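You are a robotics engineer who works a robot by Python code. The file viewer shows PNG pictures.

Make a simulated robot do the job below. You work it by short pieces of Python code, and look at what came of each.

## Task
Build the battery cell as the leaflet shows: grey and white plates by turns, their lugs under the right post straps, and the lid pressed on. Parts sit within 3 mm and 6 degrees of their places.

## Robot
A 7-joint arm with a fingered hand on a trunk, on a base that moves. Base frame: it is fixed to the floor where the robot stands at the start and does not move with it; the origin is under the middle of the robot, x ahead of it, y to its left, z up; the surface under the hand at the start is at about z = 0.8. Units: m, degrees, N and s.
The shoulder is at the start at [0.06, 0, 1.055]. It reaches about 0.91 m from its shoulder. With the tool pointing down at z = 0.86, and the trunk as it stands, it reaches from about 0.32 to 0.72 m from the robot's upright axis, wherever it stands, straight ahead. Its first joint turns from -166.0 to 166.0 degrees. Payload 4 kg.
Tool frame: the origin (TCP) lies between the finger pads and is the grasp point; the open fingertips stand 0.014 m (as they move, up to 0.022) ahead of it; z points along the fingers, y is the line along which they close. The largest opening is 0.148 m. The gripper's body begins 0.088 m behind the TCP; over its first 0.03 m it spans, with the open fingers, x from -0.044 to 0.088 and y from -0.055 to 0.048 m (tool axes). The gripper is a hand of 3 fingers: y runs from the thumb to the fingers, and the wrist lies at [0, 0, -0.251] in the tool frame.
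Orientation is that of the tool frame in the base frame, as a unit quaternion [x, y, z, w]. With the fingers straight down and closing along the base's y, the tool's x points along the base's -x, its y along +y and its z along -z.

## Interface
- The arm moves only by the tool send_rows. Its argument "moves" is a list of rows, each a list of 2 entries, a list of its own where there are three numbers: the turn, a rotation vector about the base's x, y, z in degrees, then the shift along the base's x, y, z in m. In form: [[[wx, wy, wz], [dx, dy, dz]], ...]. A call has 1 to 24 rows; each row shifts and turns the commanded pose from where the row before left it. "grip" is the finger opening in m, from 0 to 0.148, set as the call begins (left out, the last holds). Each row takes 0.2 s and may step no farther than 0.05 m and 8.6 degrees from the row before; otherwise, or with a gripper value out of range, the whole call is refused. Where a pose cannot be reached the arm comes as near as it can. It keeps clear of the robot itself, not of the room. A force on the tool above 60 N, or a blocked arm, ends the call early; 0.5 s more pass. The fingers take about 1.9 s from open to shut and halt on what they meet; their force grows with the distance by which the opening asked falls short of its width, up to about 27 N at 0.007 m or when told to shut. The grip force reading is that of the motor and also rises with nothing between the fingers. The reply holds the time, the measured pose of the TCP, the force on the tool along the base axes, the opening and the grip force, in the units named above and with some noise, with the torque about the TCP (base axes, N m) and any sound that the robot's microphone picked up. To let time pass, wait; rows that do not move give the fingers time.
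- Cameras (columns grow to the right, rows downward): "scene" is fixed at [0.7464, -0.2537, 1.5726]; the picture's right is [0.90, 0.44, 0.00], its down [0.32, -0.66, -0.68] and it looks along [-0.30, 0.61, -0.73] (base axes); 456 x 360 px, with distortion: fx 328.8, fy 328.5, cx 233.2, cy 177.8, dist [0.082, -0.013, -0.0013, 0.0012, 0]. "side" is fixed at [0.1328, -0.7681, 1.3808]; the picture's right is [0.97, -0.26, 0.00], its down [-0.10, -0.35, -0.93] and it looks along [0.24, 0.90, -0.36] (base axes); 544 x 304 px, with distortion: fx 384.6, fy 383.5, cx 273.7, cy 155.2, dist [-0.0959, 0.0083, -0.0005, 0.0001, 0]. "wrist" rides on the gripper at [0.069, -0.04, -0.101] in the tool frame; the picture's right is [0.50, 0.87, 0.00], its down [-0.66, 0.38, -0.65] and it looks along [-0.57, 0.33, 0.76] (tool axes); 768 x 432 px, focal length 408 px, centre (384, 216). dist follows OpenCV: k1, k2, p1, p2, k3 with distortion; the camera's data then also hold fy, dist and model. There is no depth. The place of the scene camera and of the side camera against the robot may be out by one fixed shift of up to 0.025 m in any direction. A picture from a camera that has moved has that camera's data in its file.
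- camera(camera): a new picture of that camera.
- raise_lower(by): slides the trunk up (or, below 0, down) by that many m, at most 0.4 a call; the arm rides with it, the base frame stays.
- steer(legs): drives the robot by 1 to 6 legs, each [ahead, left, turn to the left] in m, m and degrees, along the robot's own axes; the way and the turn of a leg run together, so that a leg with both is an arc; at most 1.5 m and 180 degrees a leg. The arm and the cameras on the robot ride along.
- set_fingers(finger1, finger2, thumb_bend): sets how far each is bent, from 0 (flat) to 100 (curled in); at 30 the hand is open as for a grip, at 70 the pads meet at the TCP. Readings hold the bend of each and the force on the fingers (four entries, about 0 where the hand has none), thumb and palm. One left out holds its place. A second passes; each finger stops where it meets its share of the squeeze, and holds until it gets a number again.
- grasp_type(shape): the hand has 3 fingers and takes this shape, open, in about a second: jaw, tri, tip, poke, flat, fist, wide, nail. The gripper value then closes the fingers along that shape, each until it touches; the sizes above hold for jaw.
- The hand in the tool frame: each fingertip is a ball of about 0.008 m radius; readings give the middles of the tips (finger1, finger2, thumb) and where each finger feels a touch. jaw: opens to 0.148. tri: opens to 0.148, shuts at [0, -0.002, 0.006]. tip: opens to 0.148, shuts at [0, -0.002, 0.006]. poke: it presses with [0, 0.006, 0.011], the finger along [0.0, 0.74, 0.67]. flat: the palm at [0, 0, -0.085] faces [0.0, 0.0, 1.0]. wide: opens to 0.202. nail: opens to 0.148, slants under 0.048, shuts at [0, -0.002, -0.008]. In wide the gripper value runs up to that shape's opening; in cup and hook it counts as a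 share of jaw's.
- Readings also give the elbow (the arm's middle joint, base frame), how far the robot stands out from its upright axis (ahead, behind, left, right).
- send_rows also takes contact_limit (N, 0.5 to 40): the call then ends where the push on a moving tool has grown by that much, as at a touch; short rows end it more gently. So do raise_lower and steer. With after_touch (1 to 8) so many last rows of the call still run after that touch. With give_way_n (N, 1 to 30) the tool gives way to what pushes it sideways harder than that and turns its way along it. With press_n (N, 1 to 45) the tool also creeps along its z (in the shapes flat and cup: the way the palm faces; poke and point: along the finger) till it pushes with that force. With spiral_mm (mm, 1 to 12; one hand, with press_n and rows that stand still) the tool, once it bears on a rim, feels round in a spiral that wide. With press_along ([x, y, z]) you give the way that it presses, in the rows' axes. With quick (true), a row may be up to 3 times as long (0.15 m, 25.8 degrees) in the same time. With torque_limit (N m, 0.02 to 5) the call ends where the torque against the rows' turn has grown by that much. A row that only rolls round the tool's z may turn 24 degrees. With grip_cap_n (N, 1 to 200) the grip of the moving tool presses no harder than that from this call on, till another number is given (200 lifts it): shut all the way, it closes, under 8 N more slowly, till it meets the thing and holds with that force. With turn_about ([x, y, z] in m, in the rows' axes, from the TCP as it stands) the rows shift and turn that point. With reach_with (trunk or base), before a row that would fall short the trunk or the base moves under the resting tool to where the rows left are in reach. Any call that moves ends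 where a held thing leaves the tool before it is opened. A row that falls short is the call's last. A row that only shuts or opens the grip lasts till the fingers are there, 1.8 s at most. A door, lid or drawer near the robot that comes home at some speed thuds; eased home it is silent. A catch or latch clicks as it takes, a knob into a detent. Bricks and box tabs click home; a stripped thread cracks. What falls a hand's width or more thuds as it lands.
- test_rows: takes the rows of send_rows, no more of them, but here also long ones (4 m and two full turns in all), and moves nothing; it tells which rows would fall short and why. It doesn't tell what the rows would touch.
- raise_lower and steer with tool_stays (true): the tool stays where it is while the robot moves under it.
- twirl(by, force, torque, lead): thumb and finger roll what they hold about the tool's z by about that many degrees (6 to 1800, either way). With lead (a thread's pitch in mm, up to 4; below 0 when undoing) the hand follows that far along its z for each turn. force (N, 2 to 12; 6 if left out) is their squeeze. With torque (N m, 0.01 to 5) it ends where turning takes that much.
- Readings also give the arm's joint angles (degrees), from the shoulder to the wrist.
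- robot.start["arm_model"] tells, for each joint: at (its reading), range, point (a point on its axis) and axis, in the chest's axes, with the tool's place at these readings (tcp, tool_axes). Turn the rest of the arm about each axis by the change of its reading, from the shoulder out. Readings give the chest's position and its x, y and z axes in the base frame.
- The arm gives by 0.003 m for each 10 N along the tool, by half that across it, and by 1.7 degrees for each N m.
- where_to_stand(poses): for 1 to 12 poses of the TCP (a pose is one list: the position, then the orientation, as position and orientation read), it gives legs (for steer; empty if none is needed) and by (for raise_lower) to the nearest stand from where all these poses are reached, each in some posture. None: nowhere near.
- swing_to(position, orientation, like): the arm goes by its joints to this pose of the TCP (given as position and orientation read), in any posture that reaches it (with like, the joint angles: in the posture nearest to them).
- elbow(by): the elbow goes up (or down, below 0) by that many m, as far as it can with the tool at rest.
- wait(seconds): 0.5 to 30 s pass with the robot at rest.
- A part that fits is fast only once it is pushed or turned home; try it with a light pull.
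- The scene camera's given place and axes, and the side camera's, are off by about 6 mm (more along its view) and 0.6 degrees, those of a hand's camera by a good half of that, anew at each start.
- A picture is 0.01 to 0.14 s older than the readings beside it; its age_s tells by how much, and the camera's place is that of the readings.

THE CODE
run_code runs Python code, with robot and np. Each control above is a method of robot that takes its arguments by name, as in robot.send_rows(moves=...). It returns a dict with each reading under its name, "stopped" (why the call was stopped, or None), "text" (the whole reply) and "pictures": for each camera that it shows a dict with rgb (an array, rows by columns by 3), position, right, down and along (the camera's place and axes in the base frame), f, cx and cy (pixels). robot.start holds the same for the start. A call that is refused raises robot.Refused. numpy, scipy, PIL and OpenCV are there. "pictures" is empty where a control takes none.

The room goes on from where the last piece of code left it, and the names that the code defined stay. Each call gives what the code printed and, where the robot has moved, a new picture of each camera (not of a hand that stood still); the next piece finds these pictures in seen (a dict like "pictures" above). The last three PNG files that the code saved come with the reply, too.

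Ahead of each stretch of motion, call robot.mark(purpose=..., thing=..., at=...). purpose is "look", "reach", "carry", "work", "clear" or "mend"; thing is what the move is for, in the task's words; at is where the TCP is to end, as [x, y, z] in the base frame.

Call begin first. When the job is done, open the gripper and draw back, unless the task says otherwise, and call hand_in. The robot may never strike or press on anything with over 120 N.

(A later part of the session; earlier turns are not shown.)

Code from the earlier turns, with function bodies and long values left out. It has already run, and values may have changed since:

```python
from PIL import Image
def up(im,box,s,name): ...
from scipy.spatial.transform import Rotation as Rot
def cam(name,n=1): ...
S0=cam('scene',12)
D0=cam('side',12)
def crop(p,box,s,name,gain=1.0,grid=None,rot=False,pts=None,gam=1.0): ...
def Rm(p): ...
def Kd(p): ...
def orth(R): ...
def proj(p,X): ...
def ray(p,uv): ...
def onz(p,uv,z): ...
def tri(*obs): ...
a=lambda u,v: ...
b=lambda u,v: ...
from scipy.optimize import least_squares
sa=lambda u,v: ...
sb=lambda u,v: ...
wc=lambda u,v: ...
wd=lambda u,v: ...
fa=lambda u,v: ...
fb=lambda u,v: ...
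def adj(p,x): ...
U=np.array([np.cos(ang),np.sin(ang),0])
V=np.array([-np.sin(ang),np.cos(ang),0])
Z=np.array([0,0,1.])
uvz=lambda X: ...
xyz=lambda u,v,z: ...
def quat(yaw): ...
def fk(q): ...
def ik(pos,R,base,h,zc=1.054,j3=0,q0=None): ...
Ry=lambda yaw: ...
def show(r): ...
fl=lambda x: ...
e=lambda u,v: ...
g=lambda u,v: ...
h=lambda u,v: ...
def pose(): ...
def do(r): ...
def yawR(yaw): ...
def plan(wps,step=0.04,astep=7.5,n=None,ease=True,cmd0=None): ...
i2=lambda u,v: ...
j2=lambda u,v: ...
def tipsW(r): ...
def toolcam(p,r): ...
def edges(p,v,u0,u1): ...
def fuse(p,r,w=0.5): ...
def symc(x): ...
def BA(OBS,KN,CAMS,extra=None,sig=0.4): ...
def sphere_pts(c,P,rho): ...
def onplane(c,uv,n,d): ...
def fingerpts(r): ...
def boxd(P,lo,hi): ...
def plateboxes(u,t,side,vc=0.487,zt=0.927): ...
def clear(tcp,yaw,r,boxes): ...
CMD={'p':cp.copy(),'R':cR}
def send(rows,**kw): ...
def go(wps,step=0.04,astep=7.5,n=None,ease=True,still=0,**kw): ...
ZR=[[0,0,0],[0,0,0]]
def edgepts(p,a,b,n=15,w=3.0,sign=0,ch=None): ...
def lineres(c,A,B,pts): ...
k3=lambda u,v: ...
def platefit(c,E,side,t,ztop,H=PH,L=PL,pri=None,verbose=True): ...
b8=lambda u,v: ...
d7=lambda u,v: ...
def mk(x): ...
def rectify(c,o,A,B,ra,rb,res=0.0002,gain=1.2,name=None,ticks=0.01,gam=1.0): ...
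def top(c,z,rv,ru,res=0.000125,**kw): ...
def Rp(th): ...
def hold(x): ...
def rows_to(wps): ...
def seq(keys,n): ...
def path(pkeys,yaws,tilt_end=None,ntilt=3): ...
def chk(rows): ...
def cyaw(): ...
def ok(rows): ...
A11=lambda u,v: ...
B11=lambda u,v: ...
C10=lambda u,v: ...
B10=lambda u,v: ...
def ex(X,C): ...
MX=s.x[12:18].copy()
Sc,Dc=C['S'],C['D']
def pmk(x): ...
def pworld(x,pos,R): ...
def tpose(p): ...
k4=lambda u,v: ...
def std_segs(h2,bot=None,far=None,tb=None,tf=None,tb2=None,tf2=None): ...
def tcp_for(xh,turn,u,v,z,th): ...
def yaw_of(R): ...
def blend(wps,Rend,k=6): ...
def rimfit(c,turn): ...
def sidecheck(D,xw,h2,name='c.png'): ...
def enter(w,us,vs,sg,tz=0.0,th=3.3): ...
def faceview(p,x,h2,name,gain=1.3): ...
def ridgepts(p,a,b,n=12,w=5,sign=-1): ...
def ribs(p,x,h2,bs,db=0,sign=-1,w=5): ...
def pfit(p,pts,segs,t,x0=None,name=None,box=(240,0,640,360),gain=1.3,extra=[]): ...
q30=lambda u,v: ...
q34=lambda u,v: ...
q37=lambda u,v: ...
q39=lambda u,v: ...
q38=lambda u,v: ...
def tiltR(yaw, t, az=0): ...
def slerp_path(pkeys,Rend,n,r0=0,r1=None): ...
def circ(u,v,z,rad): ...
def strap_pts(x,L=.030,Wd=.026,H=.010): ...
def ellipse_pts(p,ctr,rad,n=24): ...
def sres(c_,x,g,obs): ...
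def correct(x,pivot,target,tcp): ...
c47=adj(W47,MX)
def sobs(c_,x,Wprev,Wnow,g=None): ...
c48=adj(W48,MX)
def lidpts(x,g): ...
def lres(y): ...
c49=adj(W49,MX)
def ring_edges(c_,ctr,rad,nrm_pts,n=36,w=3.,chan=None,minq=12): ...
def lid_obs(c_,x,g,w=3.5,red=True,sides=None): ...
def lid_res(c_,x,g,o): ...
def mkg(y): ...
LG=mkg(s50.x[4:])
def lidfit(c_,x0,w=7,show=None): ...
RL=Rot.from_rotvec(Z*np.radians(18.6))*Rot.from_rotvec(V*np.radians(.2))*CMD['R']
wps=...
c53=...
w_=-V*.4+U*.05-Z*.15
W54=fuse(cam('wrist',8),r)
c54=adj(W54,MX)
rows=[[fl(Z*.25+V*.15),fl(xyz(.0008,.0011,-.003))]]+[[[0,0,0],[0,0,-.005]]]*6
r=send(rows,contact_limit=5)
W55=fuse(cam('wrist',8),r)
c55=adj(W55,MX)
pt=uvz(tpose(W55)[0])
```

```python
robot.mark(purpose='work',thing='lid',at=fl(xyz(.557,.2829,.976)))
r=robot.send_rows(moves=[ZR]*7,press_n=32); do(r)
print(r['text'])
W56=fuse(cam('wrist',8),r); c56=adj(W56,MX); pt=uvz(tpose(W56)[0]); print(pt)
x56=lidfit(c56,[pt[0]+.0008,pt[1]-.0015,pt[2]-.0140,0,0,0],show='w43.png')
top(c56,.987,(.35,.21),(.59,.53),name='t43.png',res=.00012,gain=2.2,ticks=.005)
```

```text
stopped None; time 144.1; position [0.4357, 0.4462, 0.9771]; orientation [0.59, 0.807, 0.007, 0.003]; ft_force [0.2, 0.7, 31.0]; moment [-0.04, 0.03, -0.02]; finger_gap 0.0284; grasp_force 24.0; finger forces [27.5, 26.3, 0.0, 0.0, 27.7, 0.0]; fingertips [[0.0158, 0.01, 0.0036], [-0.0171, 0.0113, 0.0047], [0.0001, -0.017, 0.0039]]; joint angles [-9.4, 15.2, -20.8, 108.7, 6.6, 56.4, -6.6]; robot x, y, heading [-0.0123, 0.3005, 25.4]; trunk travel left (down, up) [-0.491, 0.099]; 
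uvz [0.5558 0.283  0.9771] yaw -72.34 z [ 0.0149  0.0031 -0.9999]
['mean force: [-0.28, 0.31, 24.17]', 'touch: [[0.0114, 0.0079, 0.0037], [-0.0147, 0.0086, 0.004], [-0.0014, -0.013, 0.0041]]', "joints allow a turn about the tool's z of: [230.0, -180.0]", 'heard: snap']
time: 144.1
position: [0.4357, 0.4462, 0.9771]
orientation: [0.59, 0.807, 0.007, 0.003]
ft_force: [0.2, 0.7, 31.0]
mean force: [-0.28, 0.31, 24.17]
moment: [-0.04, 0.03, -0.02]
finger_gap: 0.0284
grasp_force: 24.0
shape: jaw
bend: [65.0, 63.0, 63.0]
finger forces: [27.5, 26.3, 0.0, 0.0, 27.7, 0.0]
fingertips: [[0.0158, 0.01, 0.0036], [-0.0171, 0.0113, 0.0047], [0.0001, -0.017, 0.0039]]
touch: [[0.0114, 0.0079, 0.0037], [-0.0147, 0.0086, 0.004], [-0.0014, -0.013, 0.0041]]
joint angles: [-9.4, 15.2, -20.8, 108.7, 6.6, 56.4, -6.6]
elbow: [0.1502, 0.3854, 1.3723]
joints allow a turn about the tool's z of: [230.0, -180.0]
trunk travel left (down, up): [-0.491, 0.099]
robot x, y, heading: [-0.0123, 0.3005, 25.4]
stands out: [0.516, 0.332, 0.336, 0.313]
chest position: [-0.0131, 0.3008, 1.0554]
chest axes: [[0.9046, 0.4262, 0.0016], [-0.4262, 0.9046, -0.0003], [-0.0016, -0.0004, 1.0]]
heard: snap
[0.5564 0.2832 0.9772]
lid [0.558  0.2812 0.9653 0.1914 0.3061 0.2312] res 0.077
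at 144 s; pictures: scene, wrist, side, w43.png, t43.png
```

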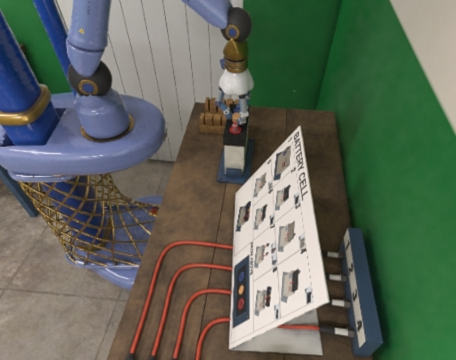

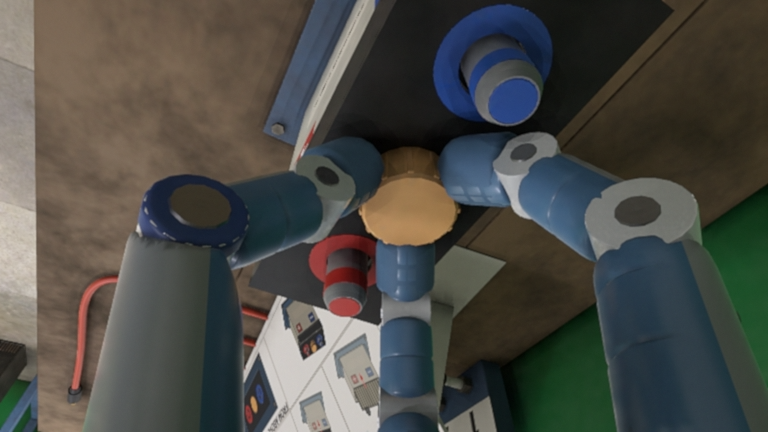

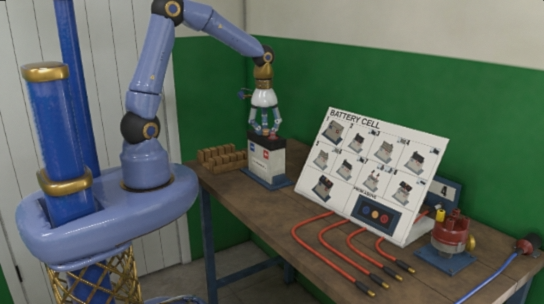

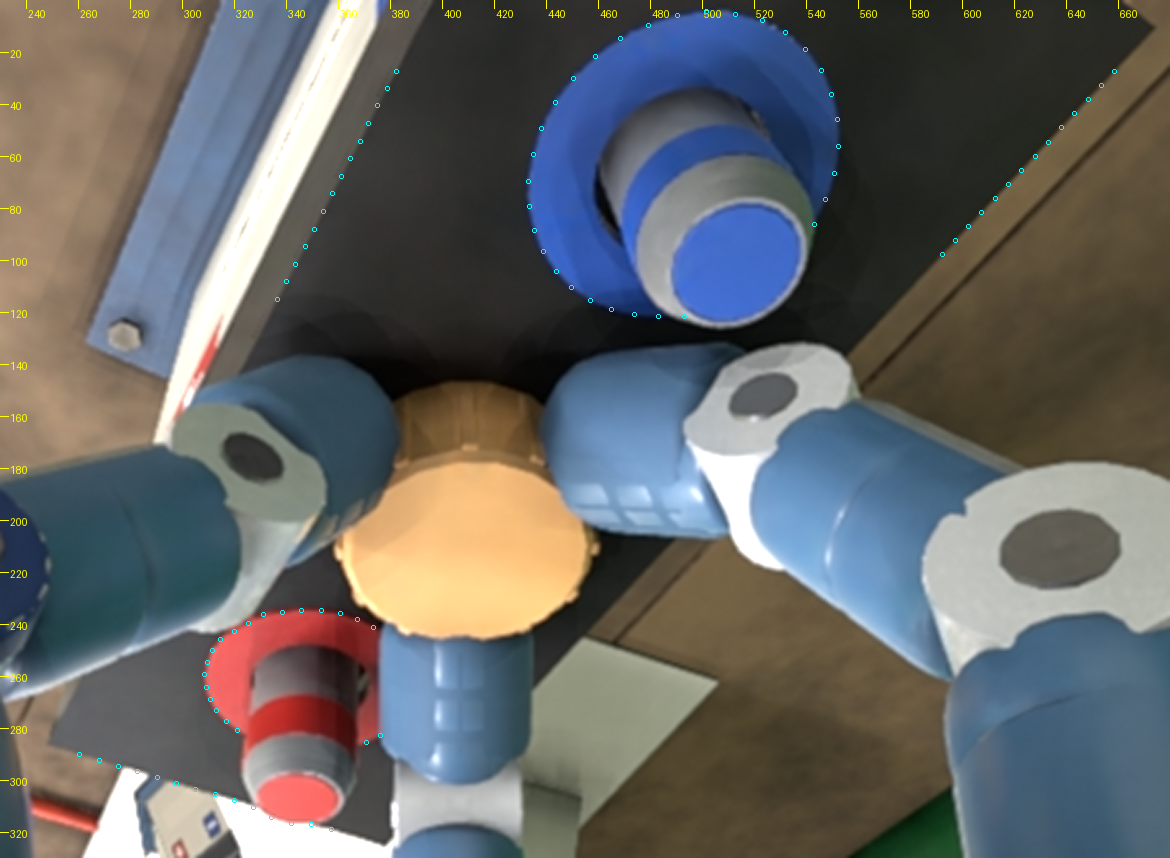

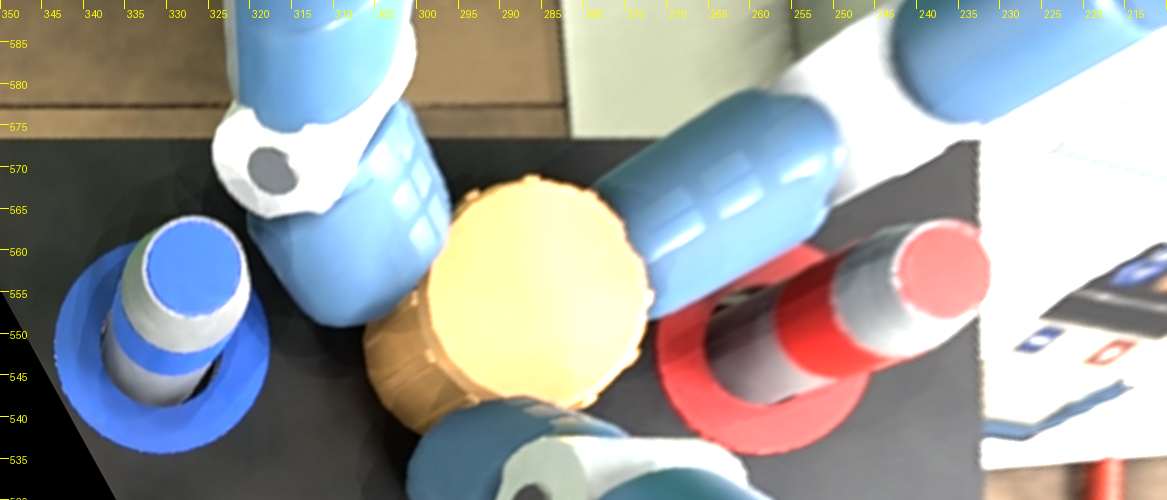

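```python
robot.mark(purpose='clear',thing='lid',at=fl(xyz(.50,.283,1.09)))
r=do(robot.send_rows(moves=[[[0,0,0],[0,0,.005]],[[0,0,0],[0,0,.004]],ZR,ZR]))
print(r['ft_force'],r.get('mean force'))
```

```text
stopped None; time 145.0; position [0.436, 0.4465, 0.9787]; orientation [0.591, 0.807, 0.006, 0.002]; ft_force [0.8, 0.2, 8.6]; moment [-0.01, 0.0, -0.02]; finger_gap 0.0283; grasp_force 24.1; finger forces [24.2, 23.5, 0.1, 0.0, 24.0, 0.0]; fingertips [[0.0158, 0.01, 0.0036], [-0.0191, 0.0118, 0.0039], [0.0, -0.0174, 0.0045]]; joint angles [-9.4, 15.1, -20.7, 108.4, 6.5, 57.0, -6.5]; robot x, y, heading [-0.0123, 0.3005, 25.4]; trunk travel left (down, up) [-0.491, 0.099]; 
uvz [0.5561 0.2831 0.9787] yaw -72.44 z [ 0.0121  0.0036 -0.9999]
['mean force: [0.02, 0.02, 8.72]', 'touch: [[0.012, 0.0071, 0.0039], [-0.0148, 0.0078, 0.0045], [-0.0011, -0.0132, 0.0039]]', "joints allow a turn about the tool's z of: [230.0, -170.0]"]
[0.8, 0.2, 8.6] [0.02, 0.02, 8.72]
at 145 s; pictures: scene, wrist, side
```

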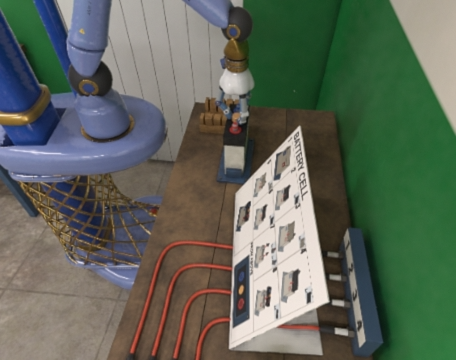

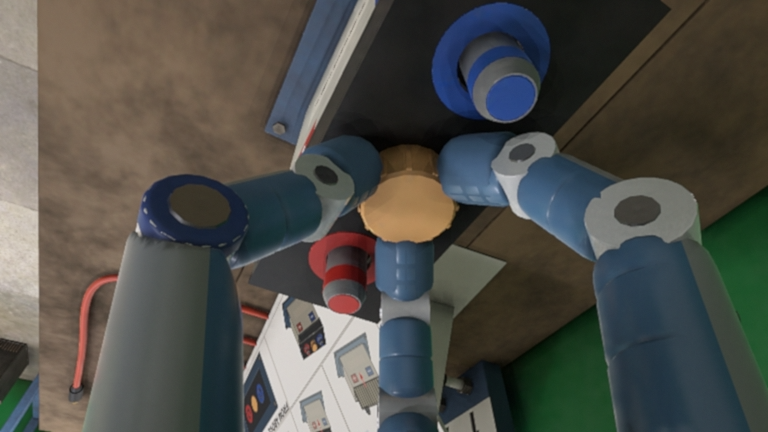

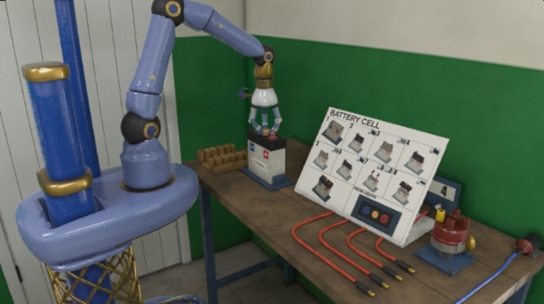

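```python
r=do(robot.send_rows(moves=[[[0,0,0],[0,0,.003]],[[0,0,0],[0,0,.0017]],ZR,ZR]))
print(r['ft_force'],r.get('mean force'))
W57=fuse(cam('wrist',8),r); c57=adj(W57,MX); pt=uvz(tpose(W57)[0]); print(pt)
x57=lidfit(c57,[pt[0]+.0008,pt[1]-.0015,pt[2]-.0140,0,0,0])
```

```text
stopped None; time 145.9; position [0.4366, 0.446, 0.9789]; orientation [0.591, 0.807, 0.005, 0.002]; ft_force [1.7, -0.8, -3.4]; moment [-0.02, 0.02, -0.01]; finger_gap 0.0279; grasp_force 24.4; finger forces [22.4, 21.8, 0.0, 0.0, 22.1, 0.0]; fingertips [[0.0156, 0.0094, 0.0048], [-0.0191, 0.0118, 0.0039], [0.0, -0.0174, 0.0045]]; joint angles [-9.4, 15.0, -20.7, 108.3, 6.4, 57.3, -6.5]; robot x, y, heading [-0.0123, 0.3005, 25.4]; trunk travel left (down, up) [-0.491, 0.099]; 
uvz [0.5565 0.2825 0.9789] yaw -72.43 z [ 0.0105  0.0025 -0.9999]
['mean force: [-0.49, -0.07, -2.15]', 'touch: [[0.0121, 0.0073, 0.0056], [-0.0152, 0.0075, 0.0041], [-0.0006, -0.0127, 0.0041]]', "joints allow a turn about the tool's z of: [230.0, -170.0]"]
[1.7, -0.8, -3.4] [-0.49, -0.07, -2.15]
[0.5567 0.2827 0.9789]
lid [0.5578 0.2807 0.9653 0.162  0.193  0.2189] res 0.066
at 146 s; pictures: scene, wrist, side
```

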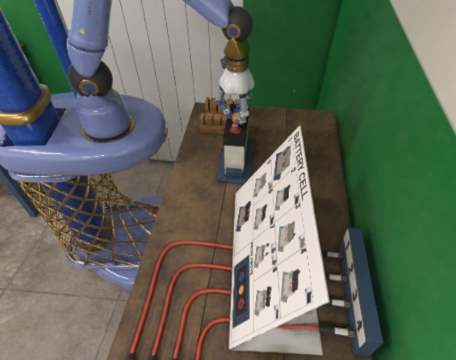

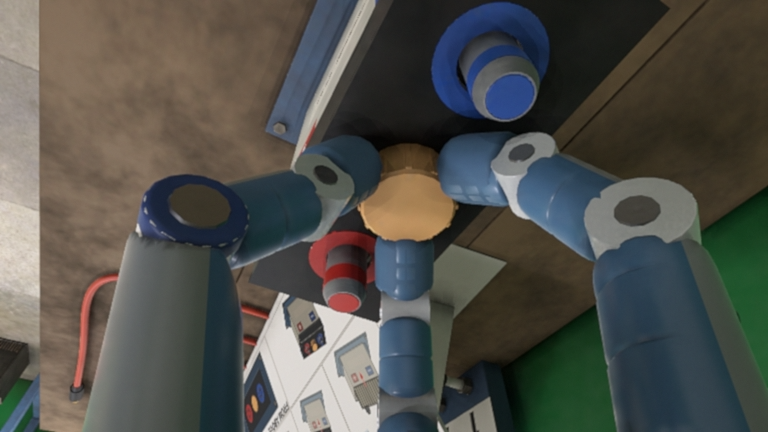

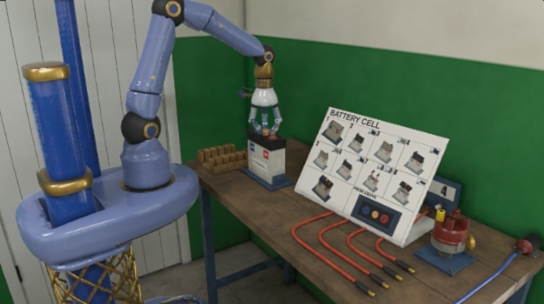

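```python
CMD['p']=np.array(r['position'])+np.array([0,0,.001]); CMD['R']=Rot.from_quat(r['orientation'])
r=send([ZR,ZR,[[0,0,0],[0,0,.012]],[[0,0,0],[0,0,.022]],[[0,0,0],fl(xyz(-.003,0,.022))]],grip=.042)
if not r['stopped']:
    rows=[[[0,0,0],fl(xyz(-.015,0,.025))],[[0,0,0],fl(xyz(-.03,0,.025))],[[0,0,0],fl(xyz(-.035,0,.015))],[[0,0,0],fl(xyz(-.02,0,.005))]]
    if ok(rows): r=send(rows,grip=.12)
W58=fuse(cam('wrist',8),r); c58=adj(W58,MX)
S58=dict(Sc); S58.update({k:v for k,v in cam('scene',10).items() if k in('rgb','f32')})
D58=dict(Dc); D58.update({k:v for k,v in cam('side',10).items() if k in('rgb','f32')})
crop(D58,(230,110,310,200),10,'d58.png',gain=1.3,grid=10)
crop(c58,(0,0,768,432),1.6,'w58.png',gain=1.3)
crop(D58,(290,100,460,255),6,'l58.png',gain=1.0)
```

```text
stopped None; time 148.2; position [0.4344, 0.4458, 1.0353]; orientation [0.591, 0.807, 0.006, 0.002]; ft_force [0.3, 0.2, 0.5]; moment [0.0, 0.01, 0.02]; finger_gap 0.0424; grasp_force 0.0; finger forces [0.1, 0.0, 0.0, 0.1, 0.0, 0.0]; fingertips [[0.0235, 0.0137, 0.0061], [-0.0246, 0.0155, 0.0055], [0.0001, -0.0282, 0.0054]]; joint angles [-9.9, 10.7, -20.9, 103.2, 4.3, 66.2, -4.7]; robot x, y, heading [-0.0123, 0.3005, 25.4]; trunk travel left (down, up) [-0.491, 0.099]; 
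uvz [0.5544 0.283  1.0353] yaw -72.44 z [ 0.0121  0.0036 -0.9999]
["joints allow a turn about the tool's z of: [180.0, -170.0]"]
cmd [0.5535 0.2825 1.0359] err mm [ 0.9  0.5 -0.6] deg [ 0.07 -0.09  0.  ] bend [59.0, 59.0, 58.0]
0.0391 0.0 4 every row is in reach
stopped None; time 149.5; position [0.3397, 0.412, 1.105]; orientation [0.591, 0.807, 0.006, 0.003]; ft_force [-0.8, -0.3, 0.6]; moment [-0.02, 0.04, 0.0]; finger_gap 0.1171; grasp_force 0.1; finger forces [0.0, 0.0, 0.0, 0.1, 0.0, 0.1]; fingertips [[0.059, 0.0338, 0.0055], [-0.0583, 0.0341, 0.0061], [0.0006, -0.068, 0.0054]]; joint angles [-12.0, -9.6, -18.6, 112.1, -3.1, 76.4, 2.0]; robot x, y, heading [-0.0123, 0.3005, 25.4]; trunk travel left (down, up) [-0.491, 0.099]; 
uvz [0.4539 0.2813 1.105 ] yaw -72.43 z [ 0.0133  0.002  -0.9999]
["joints allow a turn about the tool's z of: [170.0, -180.0]"]
cmd [0.4535 0.2825 1.1059] err mm [ 0.3 -1.1 -0.9] deg [-0.03 -0.16 -0.  ] bend [38.0, 38.0, 39.0]
at 149 s; pictures: scene, wrist, side, d58.png, w58.png, l58.png
```

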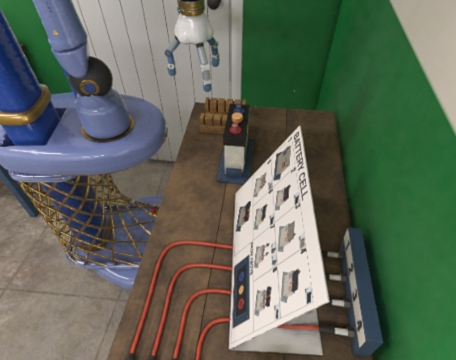

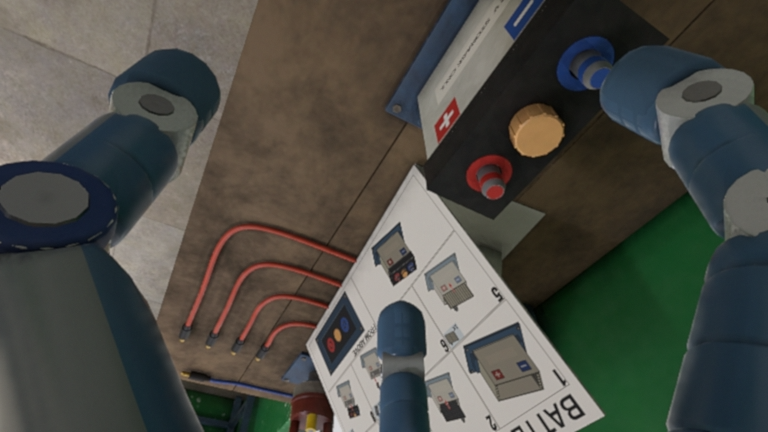

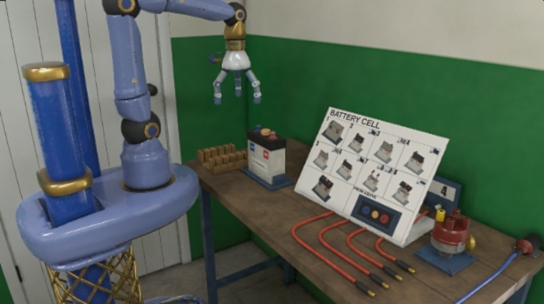

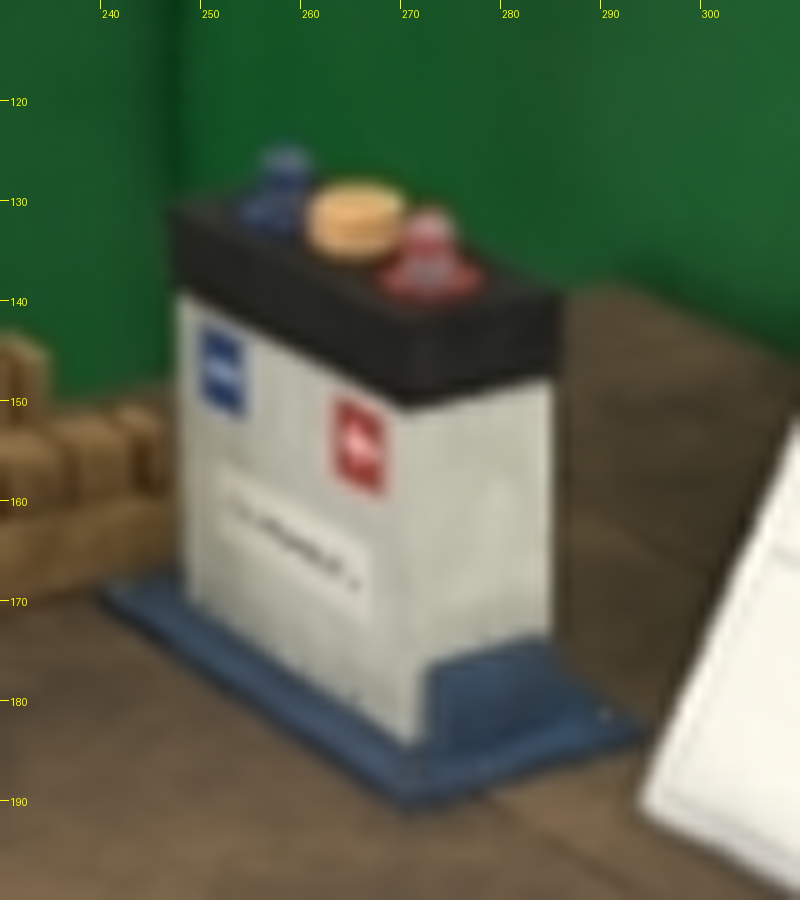

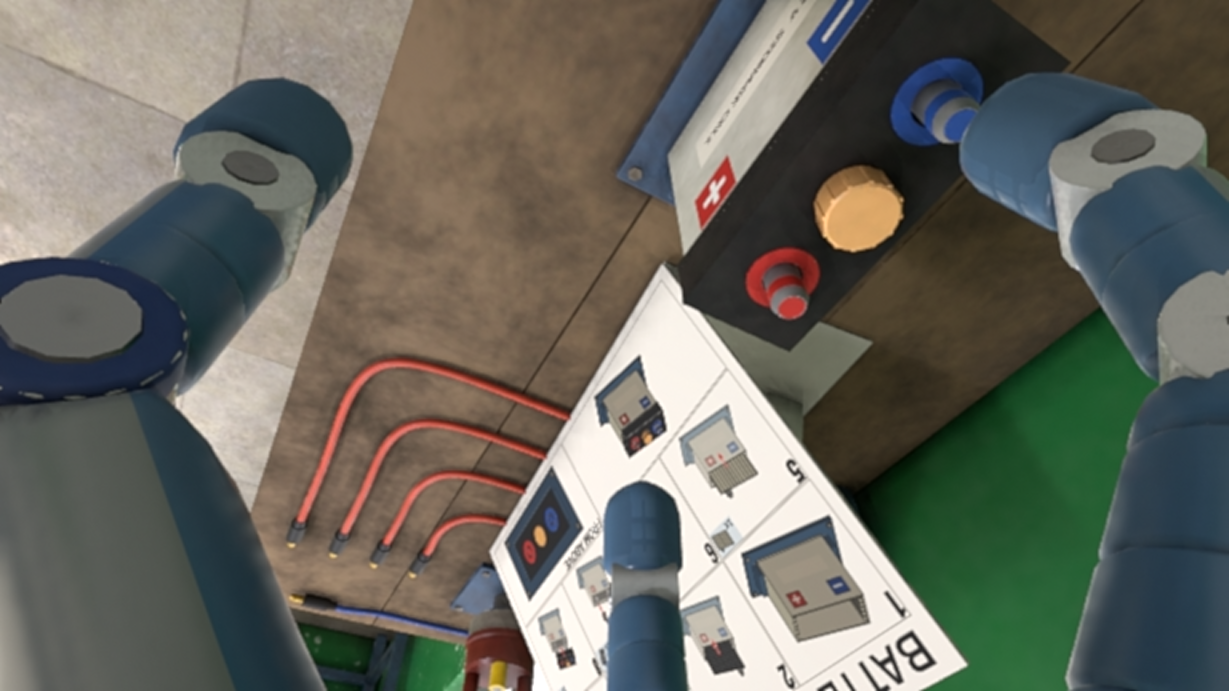

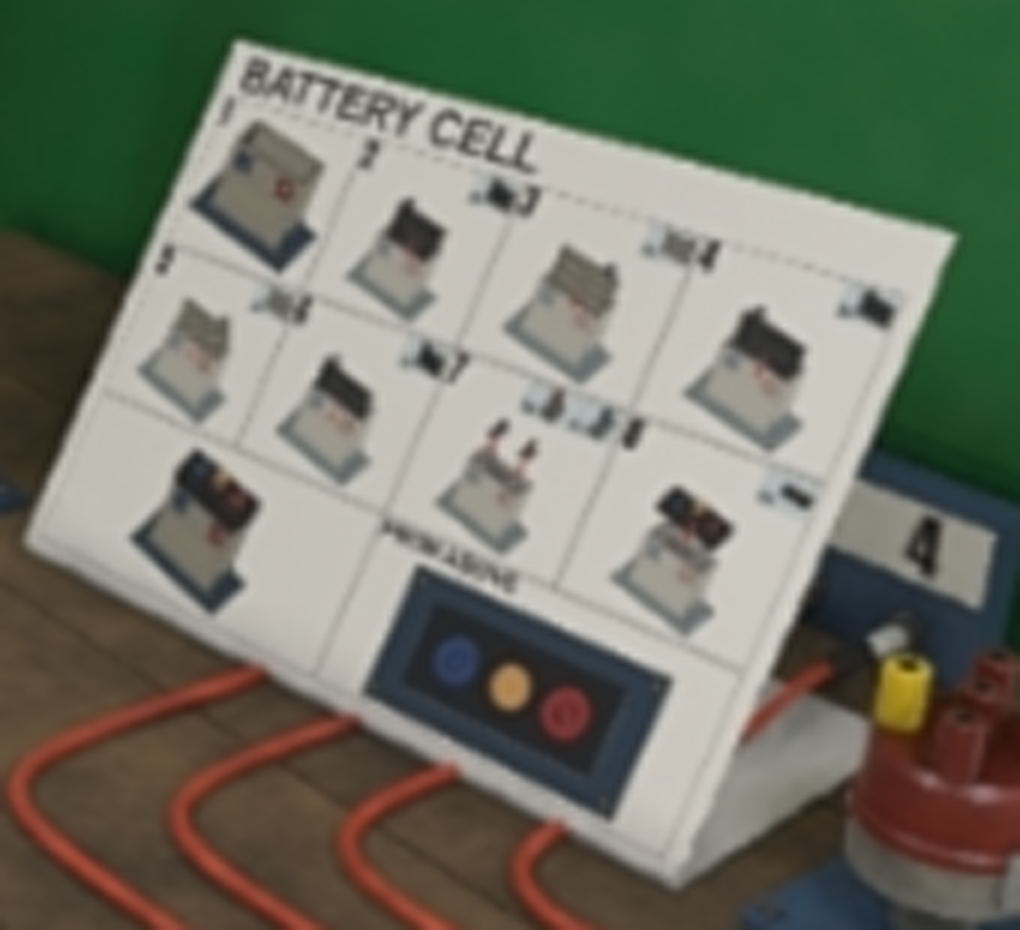

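```python
x=np.array([.558,.2812,.9653,0,0,0])
for w_ in (5,2.5):
    o=lid_obs(c58,x,LG,w=w_,sides=dict(far=(.0313,-.07,.0313,.01),endr=(-.026,-.0781,.026,-.0781)))
    s=least_squares(lambda y:lid_res(c58,y,LG,o),x,x_scale=[.001]*3+[1]*3,loss='cauchy',f_scale=.15); x=s.x
print('lid',x.round(4),np.median(np.abs(s.fun)))
a_=np.hstack([S0['rgb'][80:,140:],S58['rgb'][80:,140:]]); Image.fromarray(a_).resize((a_.shape[1]*2,a_.shape[0]*2),Image.BICUBIC).save('cmp.png')
a_=np.hstack([D0['rgb'][90:,170:],D58['rgb'][90:,170:]]); Image.fromarray(a_).resize((a_.shape[1]*2,a_.shape[0]*2),Image.BICUBIC).save('cmp2.png')
```

```text
lid [0.5579 0.2811 0.9645 0.0106 0.3072 0.0268] 0.058845914024982515
at 149 s; pictures: cmp.png, cmp2.png
```

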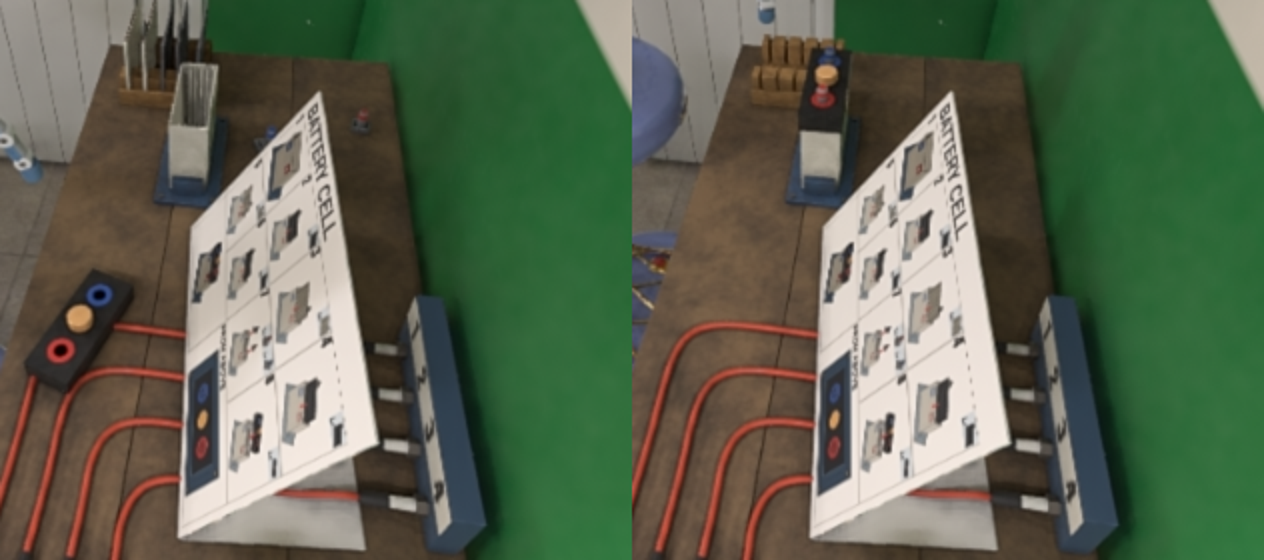

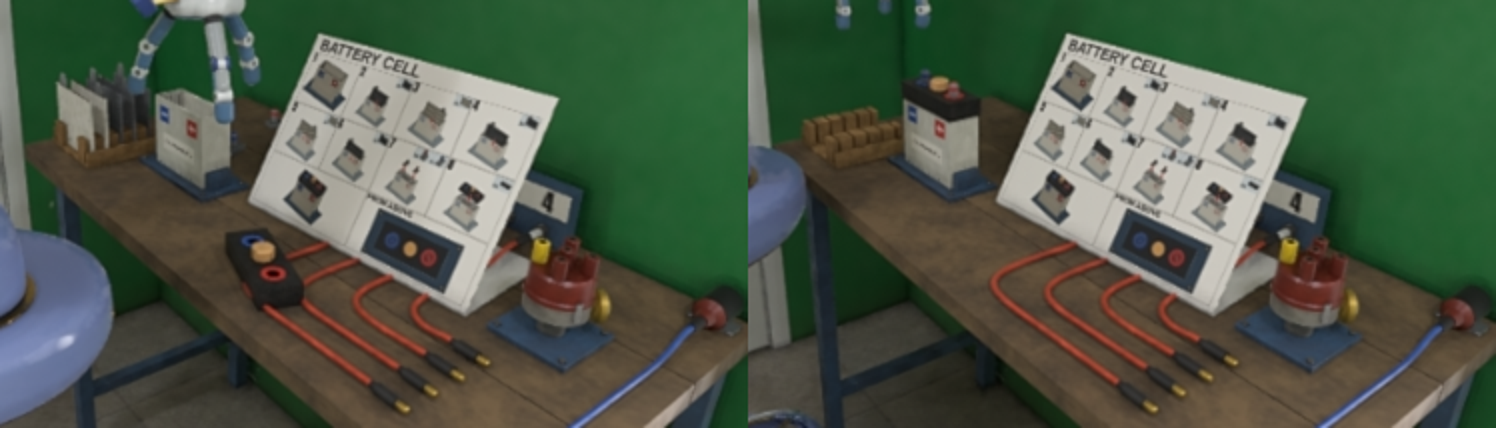

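Request:
hand_in()

```text
Handed in.
```

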